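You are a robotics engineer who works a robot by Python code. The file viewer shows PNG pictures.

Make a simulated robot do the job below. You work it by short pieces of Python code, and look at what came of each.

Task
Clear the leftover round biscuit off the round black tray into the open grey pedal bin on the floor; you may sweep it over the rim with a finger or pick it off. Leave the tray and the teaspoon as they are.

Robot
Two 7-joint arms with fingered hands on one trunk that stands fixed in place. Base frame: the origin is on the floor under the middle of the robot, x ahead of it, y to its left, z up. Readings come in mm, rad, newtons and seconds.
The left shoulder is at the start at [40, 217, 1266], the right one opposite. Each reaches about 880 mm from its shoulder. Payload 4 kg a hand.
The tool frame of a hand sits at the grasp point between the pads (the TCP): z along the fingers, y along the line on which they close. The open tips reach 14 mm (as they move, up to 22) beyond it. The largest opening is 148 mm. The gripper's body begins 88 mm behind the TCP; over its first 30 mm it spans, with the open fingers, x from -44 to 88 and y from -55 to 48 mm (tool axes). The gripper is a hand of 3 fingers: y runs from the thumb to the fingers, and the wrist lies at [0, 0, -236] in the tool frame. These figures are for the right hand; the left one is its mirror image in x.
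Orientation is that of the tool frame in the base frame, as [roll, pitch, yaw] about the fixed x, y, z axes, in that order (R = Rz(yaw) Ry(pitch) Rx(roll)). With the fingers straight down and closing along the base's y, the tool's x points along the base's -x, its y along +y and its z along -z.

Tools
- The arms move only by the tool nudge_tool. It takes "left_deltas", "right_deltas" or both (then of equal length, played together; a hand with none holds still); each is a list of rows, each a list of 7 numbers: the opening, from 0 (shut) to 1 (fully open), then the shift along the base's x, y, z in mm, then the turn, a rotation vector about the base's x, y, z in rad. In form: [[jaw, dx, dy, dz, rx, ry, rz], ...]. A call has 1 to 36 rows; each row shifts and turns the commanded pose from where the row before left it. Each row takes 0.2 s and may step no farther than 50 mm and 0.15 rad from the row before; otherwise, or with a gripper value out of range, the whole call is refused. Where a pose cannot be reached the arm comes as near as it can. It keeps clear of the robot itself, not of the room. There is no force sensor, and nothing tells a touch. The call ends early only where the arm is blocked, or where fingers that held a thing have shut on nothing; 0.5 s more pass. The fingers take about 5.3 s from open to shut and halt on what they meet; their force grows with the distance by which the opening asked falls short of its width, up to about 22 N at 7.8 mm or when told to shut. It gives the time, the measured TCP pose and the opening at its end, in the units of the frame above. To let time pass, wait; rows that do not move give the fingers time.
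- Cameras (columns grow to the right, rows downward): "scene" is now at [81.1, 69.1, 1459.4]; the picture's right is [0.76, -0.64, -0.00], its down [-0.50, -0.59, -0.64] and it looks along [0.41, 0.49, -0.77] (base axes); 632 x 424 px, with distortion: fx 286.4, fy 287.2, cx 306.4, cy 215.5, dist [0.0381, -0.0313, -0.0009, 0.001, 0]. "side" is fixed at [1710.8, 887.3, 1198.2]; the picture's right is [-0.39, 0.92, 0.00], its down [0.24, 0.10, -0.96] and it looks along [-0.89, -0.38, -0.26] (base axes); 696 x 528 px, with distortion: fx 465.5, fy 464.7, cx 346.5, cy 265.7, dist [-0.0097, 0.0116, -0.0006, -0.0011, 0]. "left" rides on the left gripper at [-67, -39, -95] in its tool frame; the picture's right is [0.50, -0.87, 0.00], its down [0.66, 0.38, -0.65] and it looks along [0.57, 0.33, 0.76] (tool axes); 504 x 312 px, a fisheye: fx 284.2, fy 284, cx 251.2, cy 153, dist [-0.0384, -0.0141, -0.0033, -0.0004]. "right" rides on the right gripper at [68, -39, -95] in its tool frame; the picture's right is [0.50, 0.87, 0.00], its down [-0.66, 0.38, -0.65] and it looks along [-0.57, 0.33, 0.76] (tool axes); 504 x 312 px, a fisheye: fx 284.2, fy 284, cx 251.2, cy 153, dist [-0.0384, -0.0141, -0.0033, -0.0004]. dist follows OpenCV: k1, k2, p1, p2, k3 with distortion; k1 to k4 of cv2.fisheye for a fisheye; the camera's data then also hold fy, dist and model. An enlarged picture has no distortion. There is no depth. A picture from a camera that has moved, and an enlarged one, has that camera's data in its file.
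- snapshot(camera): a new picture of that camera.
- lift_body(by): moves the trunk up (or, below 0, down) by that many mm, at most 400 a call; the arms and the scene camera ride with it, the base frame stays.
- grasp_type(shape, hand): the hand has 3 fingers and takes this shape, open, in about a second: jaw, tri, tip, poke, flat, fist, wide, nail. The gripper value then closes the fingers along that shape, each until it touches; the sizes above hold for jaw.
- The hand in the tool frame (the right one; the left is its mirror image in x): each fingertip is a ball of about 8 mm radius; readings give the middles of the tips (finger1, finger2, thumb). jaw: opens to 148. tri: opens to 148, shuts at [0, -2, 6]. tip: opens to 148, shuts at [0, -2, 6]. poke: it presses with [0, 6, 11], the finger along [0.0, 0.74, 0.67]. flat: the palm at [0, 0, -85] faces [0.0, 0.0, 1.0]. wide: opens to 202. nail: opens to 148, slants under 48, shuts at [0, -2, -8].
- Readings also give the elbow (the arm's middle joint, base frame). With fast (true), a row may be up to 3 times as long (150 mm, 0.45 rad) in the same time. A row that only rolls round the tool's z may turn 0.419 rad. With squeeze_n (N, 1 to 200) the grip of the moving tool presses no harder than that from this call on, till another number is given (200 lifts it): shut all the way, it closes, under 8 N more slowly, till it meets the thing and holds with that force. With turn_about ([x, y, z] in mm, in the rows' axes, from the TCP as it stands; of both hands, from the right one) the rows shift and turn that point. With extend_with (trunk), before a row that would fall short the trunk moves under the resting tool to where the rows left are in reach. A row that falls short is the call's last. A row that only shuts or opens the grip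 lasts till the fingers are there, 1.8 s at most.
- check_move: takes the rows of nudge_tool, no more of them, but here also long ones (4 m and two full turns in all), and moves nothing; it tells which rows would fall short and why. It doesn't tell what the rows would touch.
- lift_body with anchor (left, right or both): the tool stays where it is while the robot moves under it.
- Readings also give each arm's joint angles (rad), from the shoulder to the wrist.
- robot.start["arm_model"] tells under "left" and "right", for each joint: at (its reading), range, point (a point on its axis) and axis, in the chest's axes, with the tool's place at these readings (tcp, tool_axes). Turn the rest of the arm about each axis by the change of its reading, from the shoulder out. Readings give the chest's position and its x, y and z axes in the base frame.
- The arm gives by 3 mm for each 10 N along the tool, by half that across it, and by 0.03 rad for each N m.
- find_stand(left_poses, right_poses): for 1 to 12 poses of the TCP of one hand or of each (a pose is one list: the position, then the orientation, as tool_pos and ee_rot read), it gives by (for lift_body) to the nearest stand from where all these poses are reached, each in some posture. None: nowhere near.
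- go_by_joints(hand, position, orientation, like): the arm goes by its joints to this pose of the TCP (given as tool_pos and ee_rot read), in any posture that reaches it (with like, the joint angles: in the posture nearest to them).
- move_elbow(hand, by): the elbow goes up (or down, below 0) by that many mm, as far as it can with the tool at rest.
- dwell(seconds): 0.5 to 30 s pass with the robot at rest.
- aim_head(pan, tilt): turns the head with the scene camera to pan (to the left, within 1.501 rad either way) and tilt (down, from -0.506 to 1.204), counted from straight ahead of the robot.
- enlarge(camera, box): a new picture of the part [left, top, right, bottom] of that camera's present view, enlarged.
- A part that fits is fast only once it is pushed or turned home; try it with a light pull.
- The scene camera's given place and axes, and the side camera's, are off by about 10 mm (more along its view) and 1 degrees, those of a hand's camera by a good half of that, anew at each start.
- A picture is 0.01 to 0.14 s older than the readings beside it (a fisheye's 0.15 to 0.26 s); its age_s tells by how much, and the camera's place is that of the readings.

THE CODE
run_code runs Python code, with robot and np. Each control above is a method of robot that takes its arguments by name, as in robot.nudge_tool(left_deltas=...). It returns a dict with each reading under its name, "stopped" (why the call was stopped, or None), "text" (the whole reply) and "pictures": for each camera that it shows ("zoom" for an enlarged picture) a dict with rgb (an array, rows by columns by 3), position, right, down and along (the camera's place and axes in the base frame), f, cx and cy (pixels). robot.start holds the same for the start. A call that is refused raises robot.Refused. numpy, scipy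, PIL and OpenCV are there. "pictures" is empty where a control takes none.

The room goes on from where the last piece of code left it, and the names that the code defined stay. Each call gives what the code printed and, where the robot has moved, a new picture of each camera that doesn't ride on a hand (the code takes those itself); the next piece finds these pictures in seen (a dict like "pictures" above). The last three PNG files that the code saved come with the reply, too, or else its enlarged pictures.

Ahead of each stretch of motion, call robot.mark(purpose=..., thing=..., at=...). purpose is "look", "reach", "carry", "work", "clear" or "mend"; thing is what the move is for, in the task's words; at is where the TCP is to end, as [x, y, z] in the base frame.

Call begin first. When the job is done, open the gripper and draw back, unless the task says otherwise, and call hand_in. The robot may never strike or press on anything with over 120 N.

Request:
begin()

```text
The code runs in /workdir/runs/start0.
t: 0.0
left_tool_pos: [46.6, 504.2, 1269.6]
left_ee_rot: [-3.14, -0.002, -3.141]
left_grip_width: 147.8
left_shape: jaw
left_fingertips: [[-70.8, 40.6, 6.5], [70.8, 41.2, 6.6], [-0.1, -81.3, 6.1]]
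left_joint angles: [2.101, 0.496, 0.749, 2.126, 0.134, 2.159, 1.084]
left_elbow: [298.4, 408.7, 1441.3]
right_tool_pos: [445.1, 78.5, 1275.3]
right_ee_rot: [3.141, -0.003, -3.141]
right_grip_width: 148.0
right_shape: jaw
right_fingertips: [[70.4, 40.5, 6.3], [-70.2, 40.3, 5.5], [-0.6, -82.2, 6.1]]
right_joint angles: [2.061, -0.01, -1.47, 1.283, -1.92, 2.238, 2.14]
right_elbow: [360.1, -184.9, 1440.5]
trunk travel left (down, up): [-435.0, 70.0]
chest position: [4.2, 2.8, 1264.7]
chest axes: [[1.0, 0.0, -0.0037], [0.0, 1.0, -0.002], [0.0037, 0.002, 1.0]]
head pan, tilt: [0.871, 0.874]
at 0 s; pictures: scene, side
```

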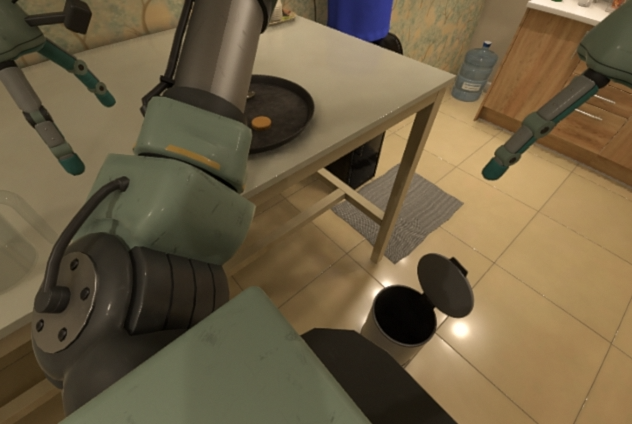

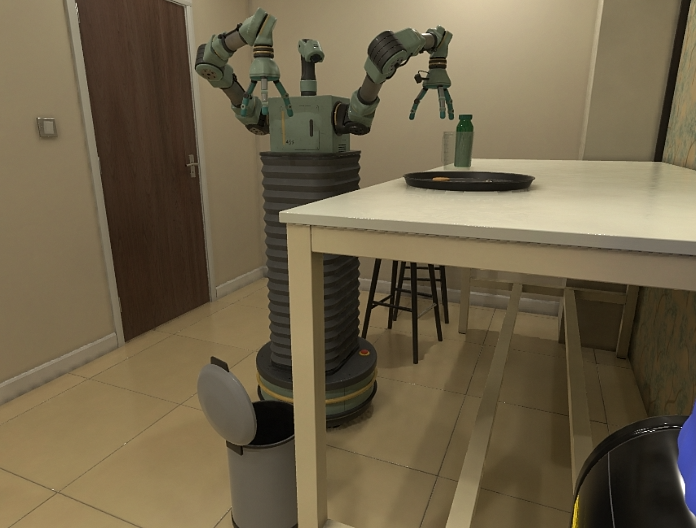

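```python
import cv2, json
from PIL import Image
S=robot.start
print({k:v for k,v in S.items() if k not in('pictures','text')})
for c,p in S['pictures'].items():
    print(c,{k:v for k,v in p.items() if k!='rgb'})
z1=robot.enlarge(camera='scene',box=[220,60,340,165])
z2=robot.enlarge(camera='side',box=[390,140,550,220])
z3=robot.snapshot(camera='left')
for z in (z1,z2,z3):
    for c,p in z['pictures'].items():
        print(c,p['rgb'].shape,{k:v for k,v in p.items() if k!='rgb'})
Image.fromarray(z1['pictures']['zoom']['rgb']).save('a.png')
Image.fromarray(z2['pictures']['zoom']['rgb']).save('b.png')
Image.fromarray(z3['pictures']['left']['rgb']).save('c.png')
```

```text
{'stopped': None, 't': 0.0, 'left_tool_pos': [46.6, 504.2, 1269.6], 'left_ee_rot': [-3.14, -0.002, -3.141], 'left_grip_width': 147.8, 'left_shape': 'jaw', 'left_fingertips': [[-70.8, 40.6, 6.5], [70.8, 41.2, 6.6], [-0.1, -81.3, 6.1]], 'left_joint angles': [2.101, 0.496, 0.749, 2.126, 0.134, 2.159, 1.084], 'left_elbow': [298.4, 408.7, 1441.3], 'right_tool_pos': [445.1, 78.5, 1275.3], 'right_ee_rot': [3.141, -0.003, -3.141], 'right_grip_width': 148.0, 'right_shape': 'jaw', 'right_fingertips': [[70.4, 40.5, 6.3], [-70.2, 40.3, 5.5], [-0.6, -82.2, 6.1]], 'right_joint angles': [2.061, -0.01, -1.47, 1.283, -1.92, 2.238, 2.14], 'right_elbow': [360.1, -184.9, 1440.5], 'trunk travel left (down, up)': [-435.0, 70.0], 'chest position': [4.2, 2.8, 1264.7], 'chest axes': [[1.0, 0.0, -0.0037], [0.0, 1.0, -0.002], [0.0037, 0.002, 1.0]], 'head pan, tilt': [0.871, 0.874], 'arm_model': {'left': {'at': [2.10173, 0.49532, 0.74805, 2.12599, 0.13422, 2.15827, 1.08437], 'range': [[-1.15192, 2.96706], [-0.40143, 2.56563], [-2.56563, 2.56563], [0.03491, 2.51327], [-2.86234, 2.86234], [-2.86234, 2.86234], [-3.00197, 3.00197]], 'point':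 [[35.4, 143.9, 1.2], [35.4, 214.0, 1.4], [118.3, 266.0, 50.6], [292.3, 405.2, 179.5], [216.6, 449.7, 212.6], [36.6, 498.4, 242.9], [36.9, 498.6, 187.9]], 'axis': [[0.0, -1.0, -0.002], [-0.5096, -0.0017, 0.8604], [-0.757, -0.4744, -0.4493], [-0.0468, -0.6465, 0.7615], [0.9529, -0.2577, -0.1602], [0.4017, -0.7669, 0.5005], [-0.0063, -0.0029, 1.0]], 'slides': [False, False, False, False, False, False, False], 'tcp': [38.1, 499.1, 7.2], 'tool_axes': [[-1.0, 0.0, -0.0063], [0.0, 1.0, 0.0029], [0.0063, 0.0029, -1.0]]}, 'right': {'at': [2.06071, -0.01082, -1.46904, 1.28229, -1.91951, 2.23664, 2.1396], 'range': [[-1.15192, 2.96706], [-0.40143, 2.56563], [-2.56563, 2.56563], [0.03491, 2.51327], [-2.86234, 2.86234], [-2.86234, 2.86234], [-3.00197, 3.00197]], 'point': [[35.4, -149.0, 0.7], [35.4, -219.1, 0.5], [131.8, -218.0, 52.4], [355.2, -185.6, 176.2], [398.5, -108.8, 208.4], [435.4, 71.8, 249.5], [435.7, 72.0, 194.5]], 'axis': [[0.0, -1.0, -0.002], [0.4738, 0.0018, -0.8806], [0.8806, 0.0099, 0.4738], [-0.4704, -0.1033, 0.8764], [0.1953, 0.9563, 0.2175], [-0.4634, 0.7315, -0.5002], [0.0056, 0.0035, -1.0]], 'slides': [False, False, False, False, False, False, False], 'tcp': [436.7, 72.7, 13.8], 'tool_axes': [[-1.0, 0.0002, -0.0056], [0.0002, 1.0, 0.0035], [0.0056, 0.0035, -1.0]]}}}
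scene {'position': array([  81.1,   69.1, 1459.4]), 'right': array([ 0.7645, -0.6446, -0.0015]), 'down': array([-0.4969, -0.5878, -0.6384]), 'along': array([ 0.4107,  0.4888, -0.7697]), 'f': 286.4, 'cx': 306.4, 'cy': 215.5, 'fy': 287.2, 'dist': array([ 0.0381, -0.0313, -0.0009,  0.001 ,  0.    ]), 'model': 'radial', 'age_s': 0.031}
right {'position': array([ 380.1,   37.5, 1368.4]), 'right': array([-0.499 ,  0.8666,  0.    ]), 'down': array([0.6568, 0.3781, 0.6525]), 'along': array([ 0.5654,  0.3257, -0.7578]), 'f': 284.2, 'cx': 251.2, 'cy': 153.0, 'fy': 284.0, 'dist': array([-0.0384, -0.0141, -0.0033, -0.0004]), 'model': 'fisheye', 'age_s': 0.189}
left {'position': array([ 115.7,  464.1, 1363.4]), 'right': array([-0.5012, -0.8653,  0.0017]), 'down': array([-0.6536,  0.3799,  0.6546]), 'along': array([-0.5671,  0.3269, -0.756 ]), 'f': 284.2, 'cx': 251.2, 'cy': 153.0, 'fy': 284.0, 'dist': array([-0.0384, -0.0141, -0.0033, -0.0004]), 'model': 'fisheye', 'age_s': 0.235}
side {'position': array([1710.8,  887.3, 1198.2]), 'right': array([-0.3899,  0.9208,  0.    ]), 'down': array([ 0.2432,  0.103 , -0.9645]), 'along': array([-0.8882, -0.3761, -0.2641]), 'f': 465.5, 'cx': 346.5, 'cy': 265.7, 'fy': 464.7, 'dist': array([-0.0097,  0.0116, -0.0006, -0.0011,  0.    ]), 'model': 'radial', 'age_s': 0.045}
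zoom (421, 632, 3) {'position': array([  81.1,   69.1, 1459.4]), 'right': array([ 0.7645, -0.6446, -0.0015]), 'down': array([-0.4969, -0.5878, -0.6384]), 'along': array([ 0.4107,  0.4888, -0.7697]), 'f': 1166.6, 'cx': 423.1, 'cy': 625.4, 'age_s': 0.031}
zoom (524, 696, 3) {'position': array([1710.8,  887.3, 1198.2]), 'right': array([-0.3899,  0.9208,  0.    ]), 'down': array([ 0.2432,  0.103 , -0.9645]), 'along': array([-0.8882, -0.3761, -0.2641]), 'f': 2018.0, 'cx': -188.9, 'cy': 634.4, 'age_s': 0.045}
left (312, 504, 3) {'position': array([ 115.7,  464.1, 1363.4]), 'right': array([-0.5012, -0.8653,  0.0017]), 'down': array([-0.6536,  0.3799,  0.6546]), 'along': array([-0.5671,  0.3269, -0.756 ]), 'f': 284.2, 'cx': 251.2, 'cy': 153.0, 'fy': 284.0, 'dist': array([-0.0384, -0.0141, -0.0033, -0.0004]), 'model': 'fisheye', 'age_s': 0.235}
at 0 s; pictures: a.png, b.png, c.png
```

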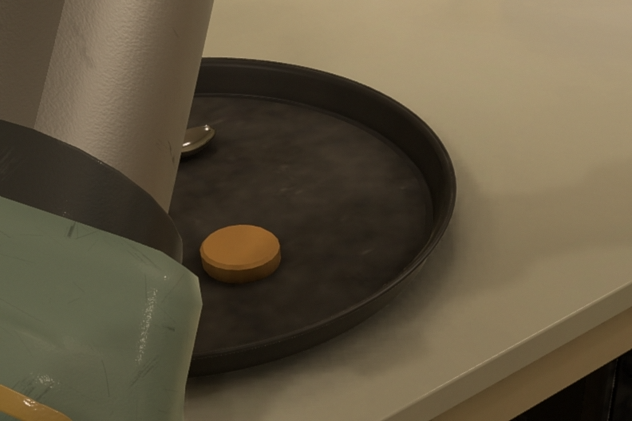

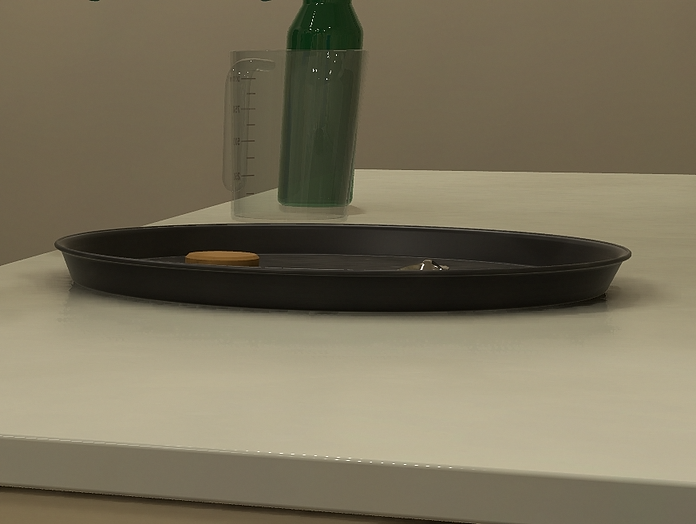

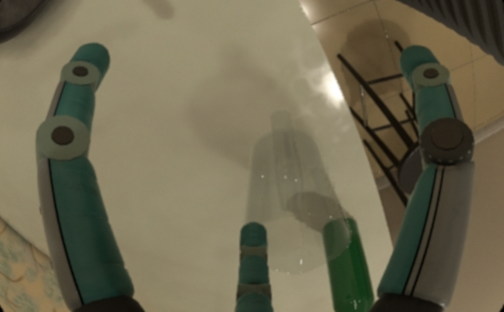

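```python
def ray(p,u,v):
    fx=p['f'];fy=p.get('fy',fx)
    K=np.array([[fx,0,p['cx']],[0,fy,p['cy']],[0,0,1.]])
    pt=np.array([[[u,v]]],float)
    if p.get('model')=='fisheye': x,y=cv2.fisheye.undistortPoints(pt,K,np.array(p['dist'],float)).ravel()
    elif p.get('model')=='radial': x,y=cv2.undistortPoints(pt,K,np.array(p['dist'],float)).ravel()
    else: x,y=(u-p['cx'])/fx,(v-p['cy'])/fy
    d=x*np.array(p['right'])+y*np.array(p['down'])+np.array(p['along'])
    return np.array(p['position'],float),d/np.linalg.norm(d)
def proj(p,P):
    P=np.atleast_2d(np.array(P,float))-p['position']
    C=np.stack([P@p['right'],P@p['down'],P@p['along']],1)
    fx=p['f'];fy=p.get('fy',fx)
    K=np.array([[fx,0,p['cx']],[0,fy,p['cy']],[0,0,1.]])
    if p.get('model')=='fisheye': return cv2.fisheye.projectPoints(C[None],np.zeros(3),np.zeros(3),K,np.array(p['dist'],float))[0][0]
    if p.get('model')=='radial': return cv2.projectPoints(C,np.zeros(3),np.zeros(3),K,np.array(p['dist'],float))[0][:,0]
    return np.stack([fx*C[:,0]/C[:,2]+p['cx'],fy*C[:,1]/C[:,2]+p['cy']],1)
def tri(*rays):
    A=np.zeros((3,3));b=np.zeros(3)
    for o,d in rays:
        M=np.eye(3)-np.outer(d,d);A+=M;b+=M@o
    P=np.linalg.solve(A,b)
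    return P,[round(float(np.linalg.norm(np.cross(P-o,d))),1) for o,d in rays]
def onz(p,u,v,z):
    o,d=ray(p,u,v);return o+d*(z-o[2])/d[2]
np.set_printoptions(precision=1,suppress=True)
A=z1['pictures']['zoom'];B=z2['pictures']['zoom'];SC=S['pictures']['scene'];SD=S['pictures']['side']
print('biscuit',tri(ray(A,240,246),ray(B,222,255)))
print('table corner',tri(ray(SC,454,75),ray(SD,280,212)))
print('table foot',tri(ray(SC,376,262),ray(SD,310,560)), onz(SC,376,262,0))
z4=robot.enlarge(camera='scene',box=[345,240,495,375])
z5=robot.enlarge(camera='side',box=[170,340,370,528])
z6=robot.snapshot(camera='right')
Image.fromarray(z4['pictures']['zoom']['rgb']).save('a.png')
Image.fromarray(z5['pictures']['zoom']['rgb']).save('b.png')
Image.fromarray(z6['pictures']['right']['rgb']).save('c.png')
```

```text
biscuit (array([ 388.3,  609.2, 1082.8]), [9.8, 9.8])
table corner (array([ 969.4,  444.8, 1066. ]), [4.4, 4.4])
table foot (array([861.1, 427. , 139.8]), [1.7, 1.7]) [942.9 466.6   0. ]
at 0 s; pictures: a.png, b.png, c.png
```

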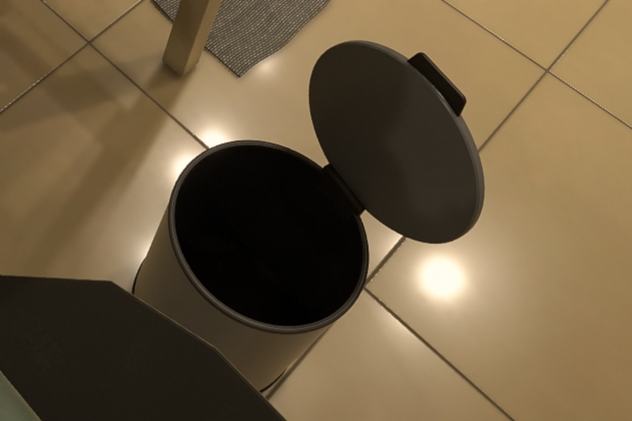

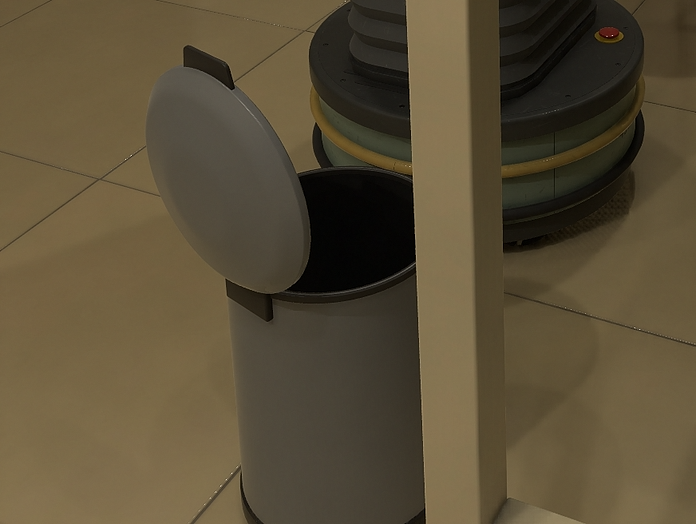

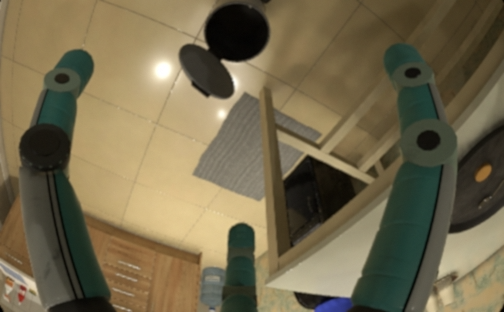

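```python
C=z4['pictures']['zoom'];D=z5['pictures']['zoom'];R0=z6['pictures']['right']
print('lid tab',tri(ray(C,443,75),ray(D,207,55)))
print('hinge',tri(ray(C,346,188),ray(D,249,289)))
from scipy.optimize import least_squares
cp=[(169,215),(180,177),(210,150),(250,141),(295,150),(368,250),(355,300),(325,325),(285,333),(235,317),(190,273)]
dp=[(300,174),(345,167),(385,169),(410,177),(280,299),(320,301),(370,291),(412,270)]
def res(x):
    return [np.linalg.norm(onz(C,u,v,x[2])[:2]-x[:2])-x[3] for u,v in cp]+[np.linalg.norm(onz(D,u,v,x[2])[:2]-x[:2])-x[3] for u,v in dp]
r=least_squares(res,[550,150,400,100]);print(r.x,r.fun)
for z in (300,350,400,450):
    rr=least_squares(lambda x:[np.linalg.norm(onz(C,u,v,z)[:2]-x[:2])-x[2] for u,v in cp],[550,150,100]);print(z,rr.x,onz(R0,237,32,z))
print('biscuit 3',tri(ray(A,240,246),ray(B,222,255),ray(R0,483,174)))
z7=robot.enlarge(camera='right',box=[424,110,504,240]);E=z7['pictures']['zoom']
Image.fromarray(E['rgb']).save('a.png');print({k:v for k,v in E.items() if k!='rgb'})
z8=robot.enlarge(camera='side',box=[340,10,540,200]);F=z8['pictures']['zoom']
Image.fromarray(F['rgb']).save('b.png')
for z in (1070,1080,1090):
    print(z,onz(A,200,250,z),onz(A,281,243,z),onz(A,240,225,z),onz(A,240,268,z))
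print([onz(SC,u,v,1066) for u,v in[(454,75),(245,197),(0,331)]])
```

```text
lid tab (array([784.4, 116.1, 616.8]), [2.6, 2.6])
hinge (array([765.9, 125.2, 341.1]), [7.6, 7.6])
[646.  151.7 345.4 123.8] [-3.8 -5.2 -6.  -4.9 -1.5 -1.  -1.1 -1.1 -0.6 -3.  -6.6 -2.   2.4  7.9
  9.1  2.8  4.3  4.8  5.5]
300 [670.1 152.6 125.8] [674.5 144.5 300. ]
350 [644.7 149.  120.3] [660.7 139.5 350. ]
400 [619.3 145.4 114.9] [647.  134.5 400. ]
450 [593.9 141.8 109.5] [633.2 129.5 450. ]
biscuit 3 (array([ 400.6,  612.9, 1078.6]), [10.7, 13.6, 9.4])
{'position': array([ 380.1,   37.5, 1368.4]), 'right': array([-0.5,  0.9,  0. ]), 'down': array([0.7, 0.4, 0.7]), 'along': array([ 0.6,  0.3, -0.8]), 'f': 675.3, 'cx': -482.2, 'cy': 160.9, 'age_s': 0.189}
1070 [ 374.1  622.3 1070. ] [ 415.   597.3 1070. ] [ 407.5  629.3 1070. ] [ 381.7  591.6 1070. ]
1080 [ 366.6  608.1 1080. ] [ 406.5  583.8 1080. ] [ 399.1  614.9 1080. ] [ 373.9  578.2 1080. ]
1090 [ 359.1  593.9 1090. ] [ 397.9  570.2 1090. ] [ 390.7  600.5 1090. ] [ 366.2  564.8 1090. ]
[array([ 964.9,  447.5, 1066. ]), array([ 231.8,  428.1, 1066. ]), array([-154.9,  431.1, 1066. ])]
at 0 s; pictures: a.png, b.png
```

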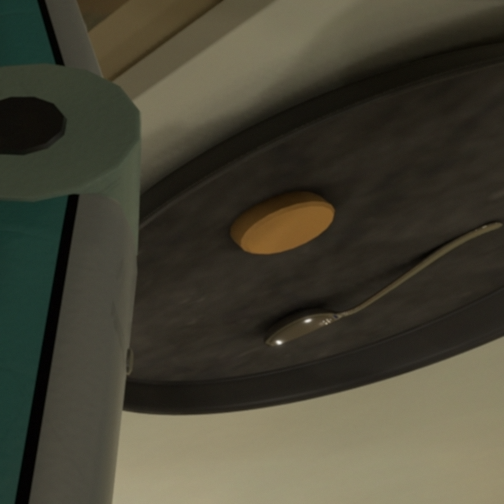

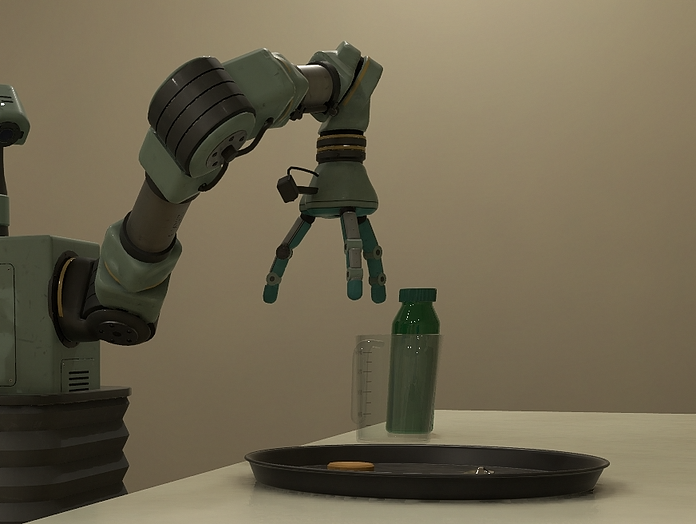

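```python
print('biscuit',tri(ray(A,240,246),ray(B,222,255),ray(E,287,228)), onz(E,287,228,1080))
print('spoon',onz(E,266,343,1072),onz(E,500,226,1072),onz(A,213,128,1072))
ap=[(205,58),(280,62),(350,79),(410,110),(445,150),(456,190),(440,245),(400,283),(330,322),(260,345),(195,358)]
rr=least_squares(lambda x:[np.linalg.norm(onz(A,u,v,1092)[:2]-x[:2])-x[2] for u,v in ap],[390,680,180]);print('tray',rr.x,rr.fun)
print('rim l/r',ray(B,54,245),ray(B,632,253))
for yaw in (0,-0.5,-1.0,-1.57):
    r=robot.check_move(left_deltas=[[0.5,343,104,-90,0,0,yaw],[0.5,0,0,-95,0,0,0],[0.3,0,0,70,0,0,0],[0.3,150,-330,0,0,0,0]])
    print(yaw,r['text'])
print(robot.find_stand(left_poses=[[640,150,420,-3.14,0,-3.141-1.0]])['text'])
print(robot.find_stand(left_poses=[[640,150,480,-3.14,0,-3.141-1.0]])['text'])
z9=robot.enlarge(camera='side',box=[425,168,455,190]);G=z9['pictures']['zoom']
z10=robot.enlarge(camera='scene',box=[240,105,284,140]);H=z10['pictures']['zoom']
Image.fromarray(G['rgb']).save('a.png');Image.fromarray(H['rgb']).save('b.png');print(G['f'],H['f'])
```

```text
biscuit (array([ 399.3,  612.4, 1078.7]), [10.0, 13.4, 8.7]) [ 406.   599.5 1080. ]
spoon [ 476.7  744.5 1072. ] [ 338.7  729.6 1072. ] [ 458.9  735.6 1072. ]
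tray [384.  656.8 166.7] [-0.4  0.8  0.3 -0.3 -1.  -0.4  1.6  0.2 -0.5 -0.6  0.4]
rim l/r (array([1710.8,  887.3, 1198.2]), array([-1. , -0.3, -0.1])) (array([1710.8,  887.3, 1198.2]), array([-1. , -0. , -0.1]))
0 left hand would fall short: row 4 (row 4: the arm would meet the other arm; short by 121.0 mm and 0.0 rad; another posture of the arm reaches the last pose; with extend_with the robot looks for a place from which the rows are in reach)
left fingertips at the last pose, as now bent (base frame): [[610.0, 318.0, 1149.0], [468.0, 318.0, 1149.0], [539.0, 195.0, 1149.0]]
-0.5 left hand would fall short: row 4 (row 4: the arm would meet the robot's body; short by 23.0 mm and 0.0 rad; another posture of the arm reaches the last pose; with extend_with the robot looks for a place from which the rows are in reach)
left fingertips at the last pose, as now bent (base frame): [[621.0, 279.0, 1149.0], [496.0, 347.0, 1149.0], [500.0, 205.0, 1149.0]]
-1.0 every row is in reach
left fingertips at the last pose, as now bent (base frame): [[612.0, 239.0, 1149.0], [535.0, 359.0, 1149.0], [470.0, 233.0, 1149.0]]
-1.57 every row is in reach
left fingertips at the last pose, as now bent (base frame): [[580.0, 206.0, 1149.0], [580.0, 348.0, 1149.0], [457.0, 277.0, 1149.0]]
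by: None
by: None
7290.6 3485.3
at 0 s; pictures: scene, side, a.png, b.png
```

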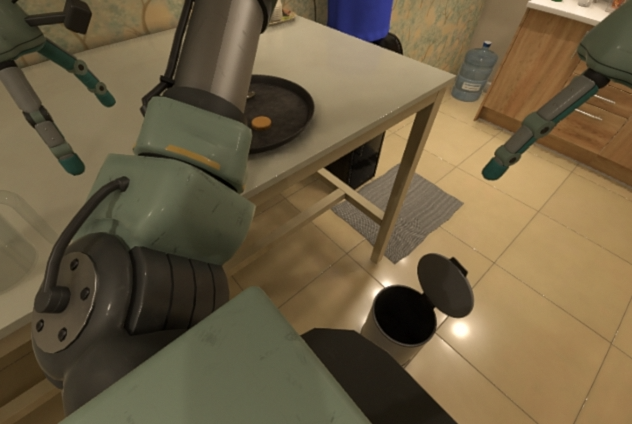

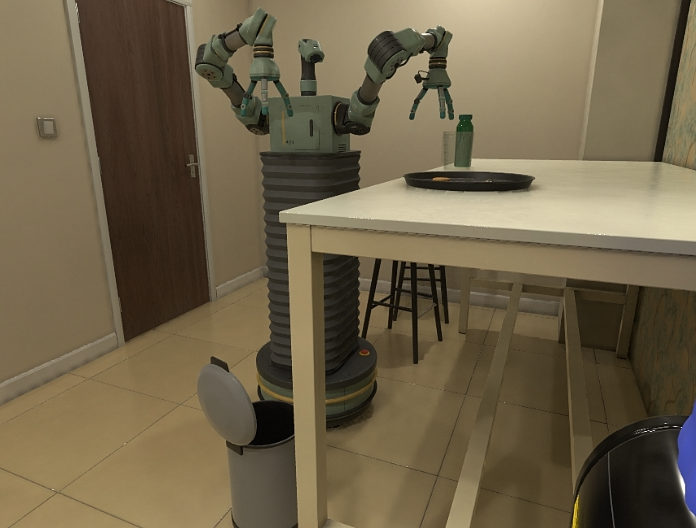

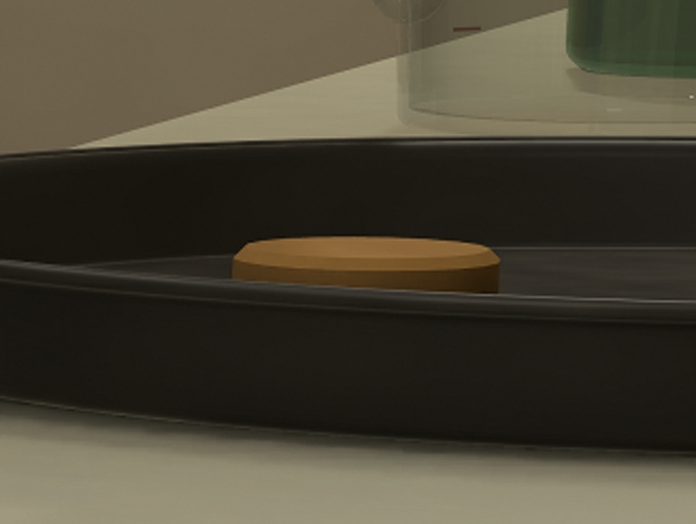

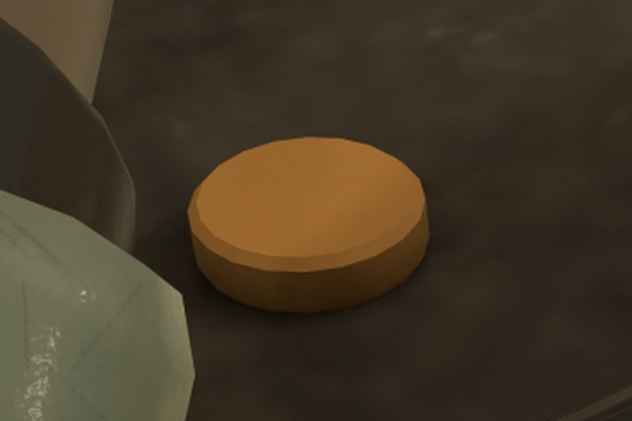

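```python
from scipy.spatial.transform import Rotation as Rot
Rdown=Rot.from_euler('xyz',[np.pi,0,np.pi])
def ori(yaw,lean=0.,az=0.):
    ax=np.array([np.sin(az),-np.cos(az),0])
    return Rot.from_rotvec(ax*lean)*Rot.from_rotvec([0,0,yaw])*Rdown
print(ori(-1.57,0.5).as_matrix().round(2).tolist())
for yaw in (-1.57,-2.4):
  for lean in (0,0.25,0.5,0.75):
    out=[]
    for z in (380,420,460,500,560,620):
        r=robot.find_stand(left_poses=[[635,150,z,*ori(yaw,lean).as_euler('xyz')]])
        out.append((z,r['by']))
    print(yaw,lean,out)
m=S['arm_model']['left'];P=np.array(m['point']);print(np.linalg.norm(P[3]-P[1]),np.linalg.norm(P[5]-P[3]))
```

```text
[[-0.0, 0.88, 0.48], [1.0, 0.0, -0.0], [-0.0, 0.48, -0.88]]
-1.57 0 [(380, None), (420, None), (460, None), (500, -400.0), (560, -400.0), (620, -400.0)]
-1.57 0.25 [(380, -400.0), (420, -400.0), (460, -400.0), (500, -400.0), (560, -400.0), (620, -400.0)]
-1.57 0.5 [(380, -400.0), (420, -400.0), (460, -400.0), (500, -400.0), (560, -400.0), (620, -300.0)]
-1.57 0.75 [(380, -400.0), (420, -400.0), (460, -400.0), (500, -400.0), (560, -300.0), (620, -200.0)]
-2.4 0 [(380, None), (420, None), (460, None), (500, -400.0), (560, -400.0), (620, -400.0)]
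-2.4 0.25 [(380, -400.0), (420, -400.0), (460, -400.0), (500, -400.0), (560, -400.0), (620, -400.0)]
-2.4 0.5 [(380, -400.0), (420, -400.0), (460, -400.0), (500, -400.0), (560, -400.0), (620, -300.0)]
-2.4 0.75 [(380, -400.0), (420, -400.0), (460, -400.0), (500, -400.0), (560, -300.0), (620, -200.0)]
366.43506928240373 279.44282062704707
at 0 s; pictures: scene, side
```

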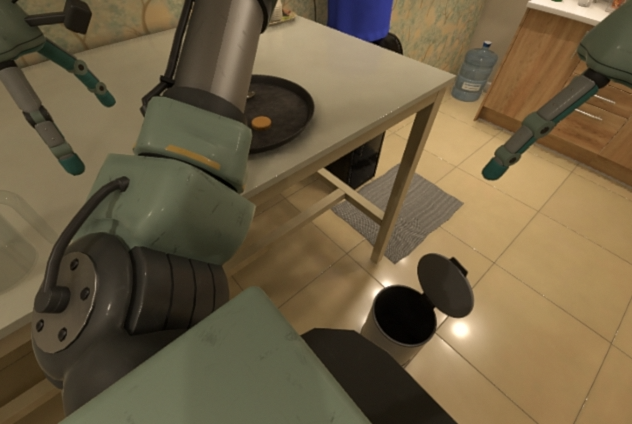

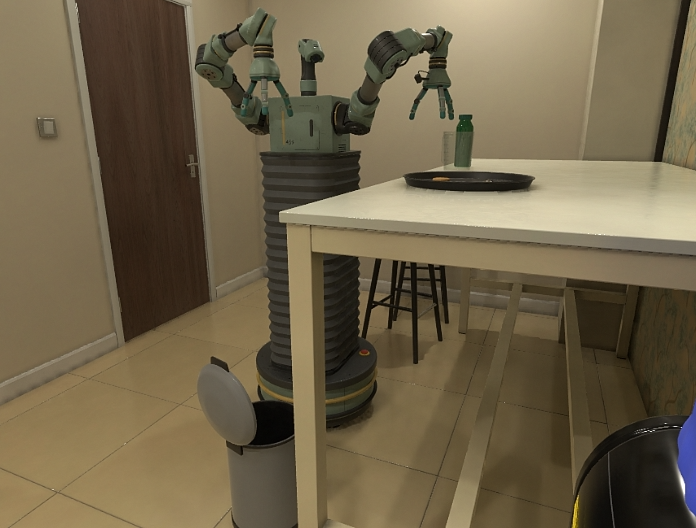

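```python
def ease(n):
    t=np.linspace(0,1,n+1);return np.diff(3*t**2-2*t**3)
def rows(n,j0,j1,d,rv=(0,0,0)):
    e=ease(n);js=np.linspace(j0,j1,n+1)[1:]
    return [[float(j),*map(float,np.array(d)*s),*map(float,np.array(rv)*s)] for j,s in zip(js,e)]
tgt=np.array([392,606,1165.]);d=tgt-np.array(S['left_tool_pos'])
L=rows(17,0.95,0.5,d,(0,0,-1.57))
ck=robot.check_move(left_deltas=L);print(ck['text'])
if 'every row' in ck['text']:
    robot.mark(purpose='reach',thing='round biscuit',at=tgt.tolist())
    r1=robot.nudge_tool(left_deltas=L);print(r1['text'])
    s1=robot.snapshot(camera='left');L1=s1['pictures']['left']
    Image.fromarray(L1['rgb']).resize((1008,624),Image.LANCZOS).save('a.png')
    print(proj(L1,[392,606,1080]))
```

```text
every row is in reach
left fingertips at the last pose, as now bent (base frame): [[432.0, 534.0, 1160.0], [432.0, 676.0, 1160.0], [309.0, 605.0, 1160.0]]
t: 4.8
left_tool_pos: [391.4, 605.7, 1166.5]
left_ee_rot: [3.141, -0.002, 1.573]
left_grip_width: 74.1
left_shape: jaw
left_fingertips: [[-37.6, 21.6, 6.0], [39.4, 21.9, 6.0], [0.1, -45.8, 6.0]]
left_joint angles: [1.791, 0.23, 1.365, 1.389, 0.62, 2.187, 0.716]
left_elbow: [377.4, 327.9, 1349.2]
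right_tool_pos: [445.3, 78.3, 1275.2]
right_ee_rot: [-3.141, -0.003, -3.141]
right_grip_width: 148.0
right_shape: jaw
right_fingertips: [[70.4, 40.5, 6.3], [-70.2, 40.3, 5.5], [-0.6, -82.2, 6.1]]
right_joint angles: [2.061, -0.01, -1.468, 1.286, -1.92, 2.238, 2.142]
right_elbow: [358.6, -184.2, 1440.1]
left joints allow a turn about the tool's z of: [5.061, -2.793]
trunk travel left (down, up): [-435.0, 70.0]
chest position: [6.0, 2.3, 1264.0]
chest axes: [[1.0, 0.0, -0.0046], [0.0, 1.0, -0.0019], [0.0046, 0.0019, 1.0]]
head pan, tilt: [0.871, 0.874]
[[250.3  68.2]]
at 5 s; pictures: scene, side, a.png
```

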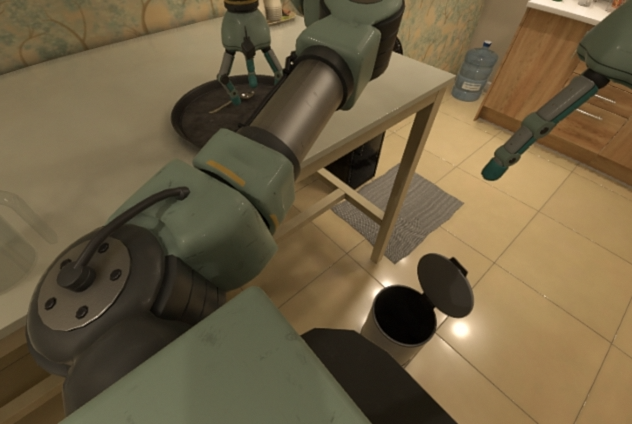

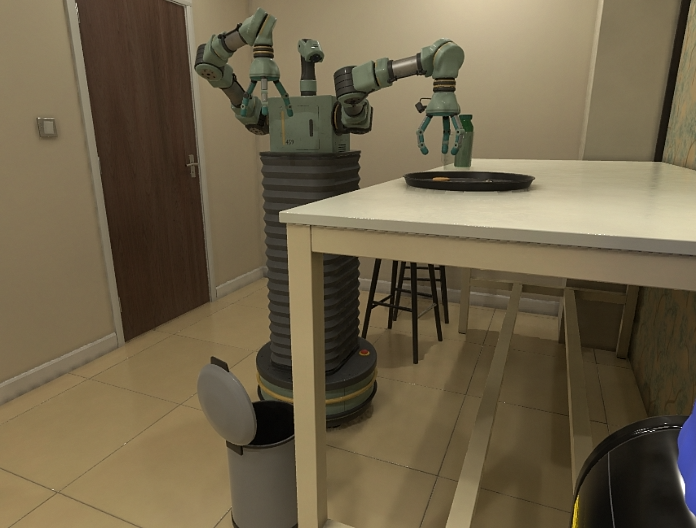

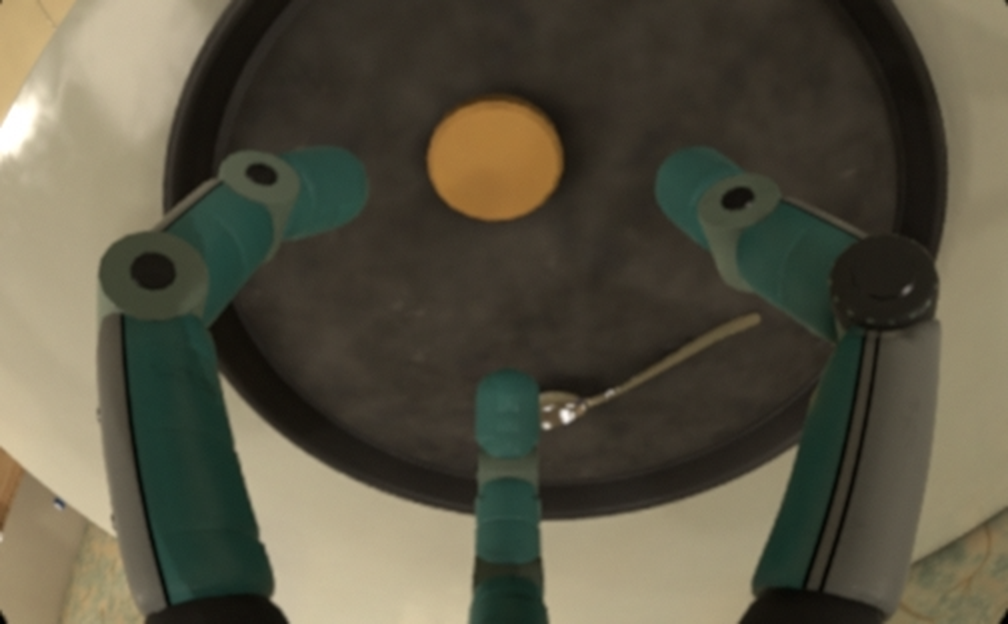

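```python
def tips(r,h='left'):
    R=Rot.from_euler('xyz',r[h+'_ee_rot']).as_matrix()
    return np.array(r[h+'_fingertips'])@R.T+np.array(r[h+'_tool_pos'])
def draw(p,pts,name,rad=8):
    im=p['rgb'].copy()
    for P in pts:
        v=P-p['position'];v/=np.linalg.norm(v);a=np.cross(v,[0.3,0.2,1]);a/=np.linalg.norm(a);b=np.cross(v,a)
        th=np.linspace(0,2*np.pi,24)
        q=proj(p,P+rad*(np.outer(np.cos(th),a)+np.outer(np.sin(th),b)))
        for u,w in q: cv2.circle(im,(int(round(u)),int(round(w))),1,(255,0,0),-1)
    Image.fromarray(im).save(name)
T1=tips(r1);print(T1)
I1=robot.enlarge(camera='side',box=[405,130,485,195])['pictures']['zoom']
J1=robot.enlarge(camera='left',box=[130,35,380,235])['pictures']['zoom']
K1=robot.enlarge(camera='scene',box=[200,55,280,120])['pictures']['zoom']
for p,n in((I1,'a.png'),(J1,'b.png'),(K1,'c.png')):
    draw(p,T1,n);print(proj(p,T1),p['f'],p['cx'],p['cy'],p['position'])
```

```text
[[ 413.1  568.2 1160.4]
 [ 413.2  645.2 1160.6]
 [ 345.6  605.7 1160.5]]
[[173.9 183.2]
 [399.5 185.4]
 [323.9 179.2]] 3736.5 -444.0 1092.3 [1710.8  887.3 1198.2]
[[ 78.9 194.7]
 [244.6 380.3]
 [415.5 190.2]] 490.2 242.6 291.8 [ 352.1  537.6 1260.4]
[[538.9 217.8]
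 [406.8 133.4]
 [297.5 241. ]] 1886.5 750.3 1043.8 [  82.5   69.  1459.5]
at 5 s; pictures: a.png, b.png, c.png
```

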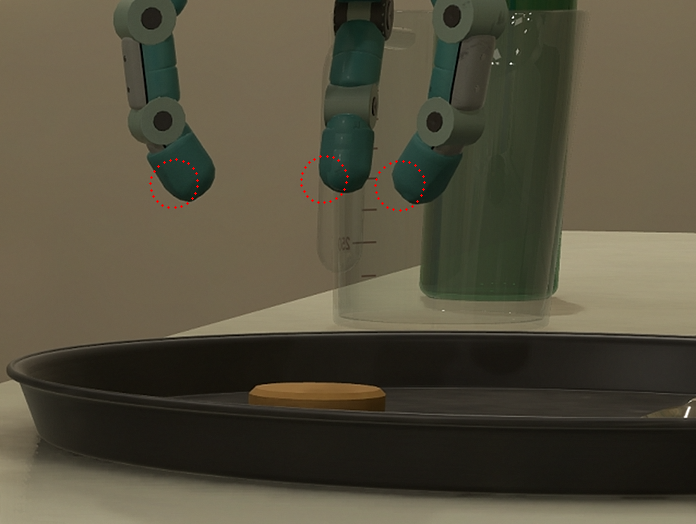

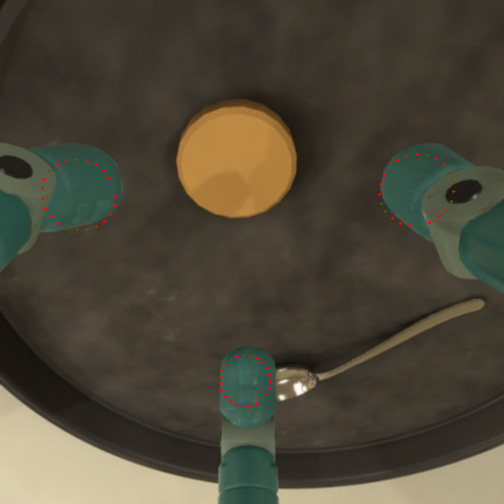

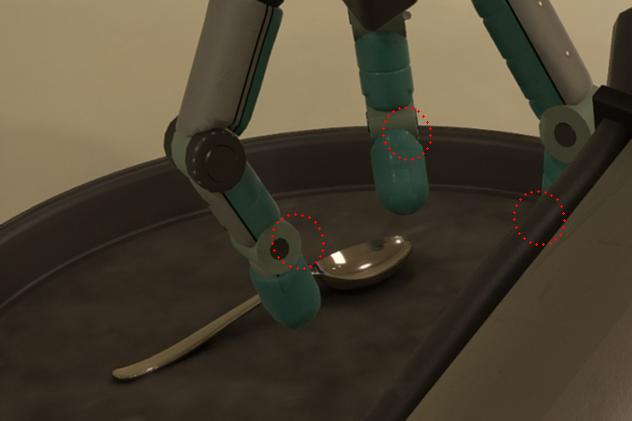

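```python
print(tri(ray(I1,300,393.5),ray(J1,234.5,167)))
print(tri(ray(I1,300,393.5),ray(J1,237,161)))
print(tri(ray(I1,300,393.5),ray(J1,234.5,167),ray(A,242.4,215)))
Pb=tri(ray(I1,300,393.5),ray(J1,234.5,167))[0]
def ang(p,a,b): return np.arccos(ray(p,*a)[1]@ray(p,*b)[1])
dia=ang(G,(232,265),(500,267))*np.linalg.norm(Pb-G['position']);print('dia',dia, ang(H,(188,213),(428,200))*np.linalg.norm(Pb-H['position']))
aj=ang(J1,(177,160),(297,160));dist=dia/2/np.tan(aj/2);o,dd=ray(J1,234.5,165);print(dist,o+dd*dist)
```

```text
(array([ 397.3,  611.2, 1089.2]), [0.8, 0.8])
(array([ 395.3,  610.3, 1088.9]), [1.3, 1.3])
(array([ 398.1,  611. , 1088.9]), [1.2, 0.7, 1.1])
dia 46.794863261462055 46.86692947709237
197.96928441673276 [ 398.6  612.3 1083.1]
at 5 s; pictures: none, as the robot has not moved
```

```python
tgt=np.array([397.7,610.8,1092.3]);d=tgt-np.array(r1['left_tool_pos'])
L=rows(8,0.5,0.44,d)
robot.mark(purpose='reach',thing='round biscuit',at=tgt.tolist())
r2=robot.nudge_tool(left_deltas=L);print(r2['text'])
T2=tips(r2);print(T2)
I2=robot.enlarge(camera='side',box=[415,155,470,195])['pictures']['zoom']
J2=robot.enlarge(camera='left',box=[130,35,380,235])['pictures']['zoom']
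E2=robot.enlarge(camera='right',box=[454,140,504,210])['pictures']['zoom']
Image.fromarray(I2['rgb']).save('a.png');Image.fromarray(J2['rgb']).save('b.png');Image.fromarray(E2['rgb']).save('c.png')
print(proj(I2,T2),I2['f'],proj(J2,T2))
```

```text
t: 6.8
left_tool_pos: [396.5, 610.5, 1091.5]
left_ee_rot: [3.141, -0.002, 1.573]
left_grip_width: 65.3
left_shape: jaw
left_fingertips: [[-34.6, 20.8, 5.6], [34.7, 19.7, 5.9], [-0.2, -41.5, 6.3]]
left_joint angles: [1.613, 0.237, 1.401, 1.426, 0.812, 2.149, 0.73]
left_elbow: [386.1, 332.0, 1284.7]
right_tool_pos: [445.4, 78.4, 1275.2]
right_ee_rot: [-3.141, -0.003, -3.141]
right_grip_width: 148.0
right_shape: jaw
right_fingertips: [[70.4, 40.5, 6.3], [-70.2, 40.3, 5.5], [-0.6, -82.2, 6.1]]
right_joint angles: [2.061, -0.01, -1.468, 1.286, -1.92, 2.238, 2.143]
right_elbow: [358.6, -184.2, 1440.1]
left joints allow a turn about the tool's z of: [5.061, -2.618]
trunk travel left (down, up): [-435.0, 70.0]
chest position: [6.1, 2.5, 1264.0]
chest axes: [[1.0, 0.0, -0.0047], [0.0, 1.0, -0.002], [0.0047, 0.002, 1.0]]
head pan, tilt: [0.871, 0.874]
[[ 417.4  576.  1085.8]
 [ 416.1  645.3 1085.7]
 [ 355.   610.2 1085.2]]
[[121.3 328.8]
 [438.1 339.9]
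 [335.2 315. ]] 5877.8 [[ 91.5 201.5]
 [243.2 366.7]
 [394.9 194.3]]
at 7 s; pictures: scene, side, a.png, b.png, c.png
```

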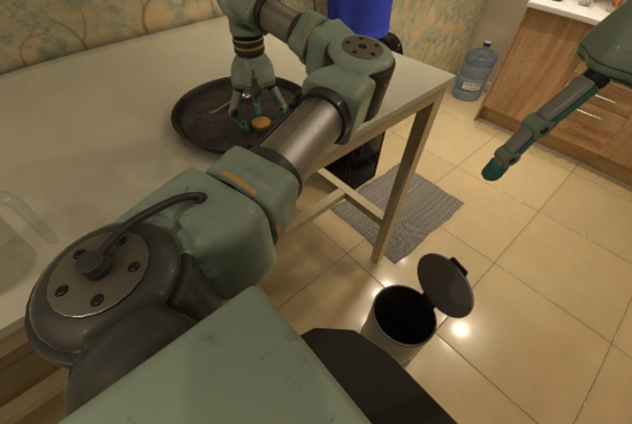

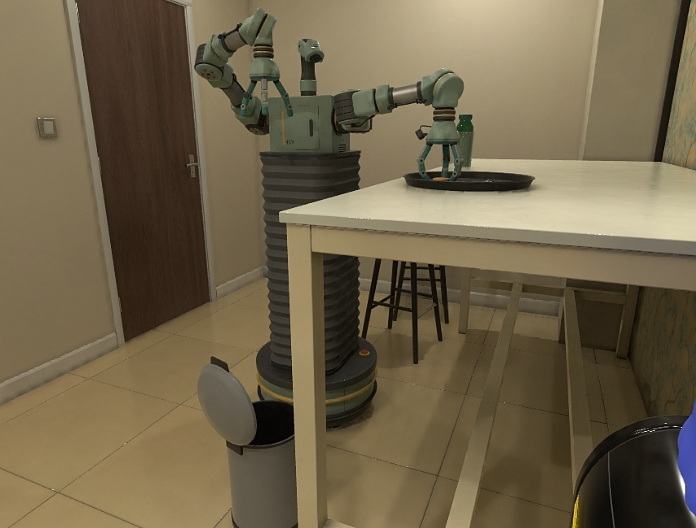

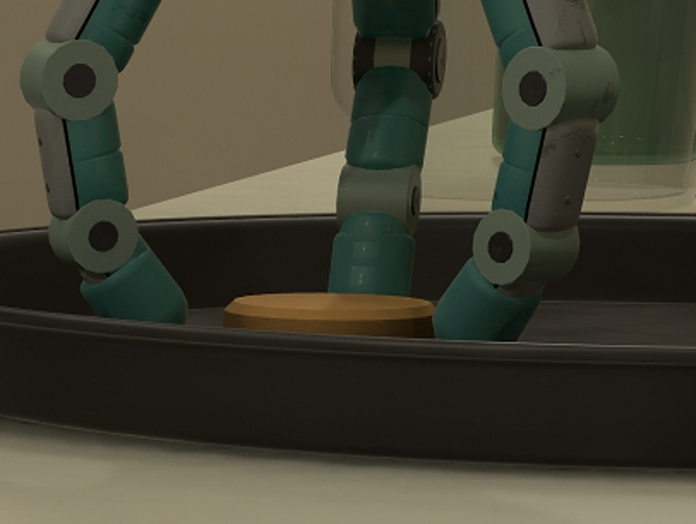

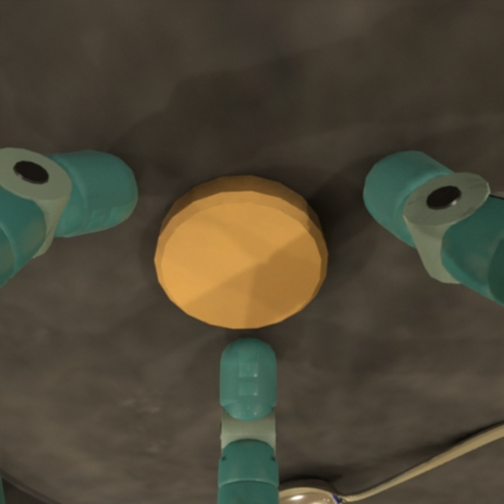

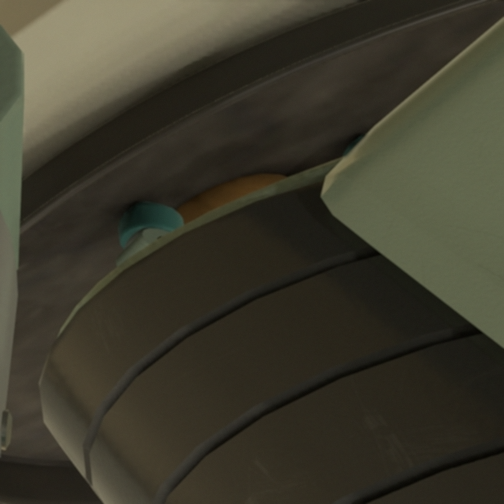

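```python
K2=robot.enlarge(camera='scene',box=[230,100,290,140])['pictures']['zoom']
Image.fromarray(np.clip(K2['rgb']*1.6,0,255).astype(np.uint8)).save('a.png')
print(proj(K2,T2),K2['f'])
# biscuit side height from the scene zoom
zt=1089-2.3
Pf=onz(H,305,271,zt)
for h in (7,8,9,10,11): print(h,proj(H,Pf-[0,0,h]))
print(tri(ray(I2,330-27,301+10),ray(J2,242-3,261+6)))
```

```text
[[489.6 193.4]
 [308.8  70. ]
 [167.4 232.3]] 3030.7
7 [[309.8 303.6]]
8 [[310.5 308.2]]
9 [[311.1 312.8]]
10 [[311.8 317.4]]
11 [[312.4 322. ]]
(array([ 396.1,  610.1, 1088.5]), [1.5, 1.5])
at 7 s; pictures: a.png
```

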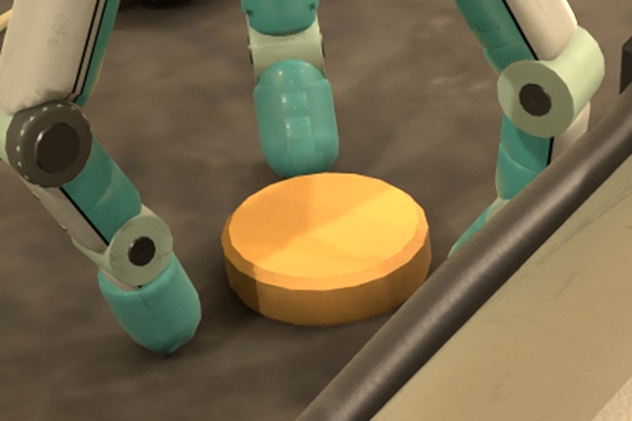

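```python
robot.mark(purpose='reach',thing='round biscuit',at=[397,610.5,1090.3])
r3=robot.nudge_tool(left_deltas=[[0.40,0.5,0,-1.2,0,0,0],[0,0,0,0,0,0,0]],squeeze_n=7);print(r3['text'])
I3=robot.enlarge(camera='side',box=[415,155,470,195])['pictures']['zoom']
J3=robot.enlarge(camera='left',box=[130,35,380,235])['pictures']['zoom']
K3=robot.enlarge(camera='scene',box=[230,100,290,140])['pictures']['zoom']
Image.fromarray(I3['rgb']).save('a.png');Image.fromarray(J3['rgb']).save('b.png');Image.fromarray(K3['rgb']).save('c.png')
```

```text
t: 8.4
left_tool_pos: [398.9, 608.1, 1090.1]
left_ee_rot: [-3.14, -0.002, 1.573]
left_grip_width: 43.2
left_shape: jaw
left_fingertips: [[-24.5, 14.7, 4.7], [26.0, 14.8, 5.4], [0.2, -27.8, 6.5]]
left_joint angles: [1.611, 0.234, 1.401, 1.428, 0.813, 2.149, 0.731]
left_elbow: [386.9, 329.5, 1283.7]
right_tool_pos: [445.6, 78.5, 1275.1]
right_ee_rot: [-3.141, -0.005, -3.141]
right_grip_width: 148.0
right_shape: jaw
right_fingertips: [[70.4, 40.5, 6.3], [-70.2, 40.3, 5.5], [-0.6, -82.2, 6.1]]
right_joint angles: [2.061, -0.01, -1.468, 1.285, -1.92, 2.238, 2.142]
right_elbow: [358.6, -184.2, 1440.1]
left joints allow a turn about the tool's z of: [5.061, -2.618]
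trunk travel left (down, up): [-435.0, 70.0]
chest position: [6.2, 2.5, 1264.0]
chest axes: [[1.0, 0.0, -0.0048], [0.0, 1.0, -0.0021], [0.0048, 0.0021, 1.0]]
head pan, tilt: [0.871, 0.874]
at 8 s; pictures: scene, side, a.png, b.png, c.png
```

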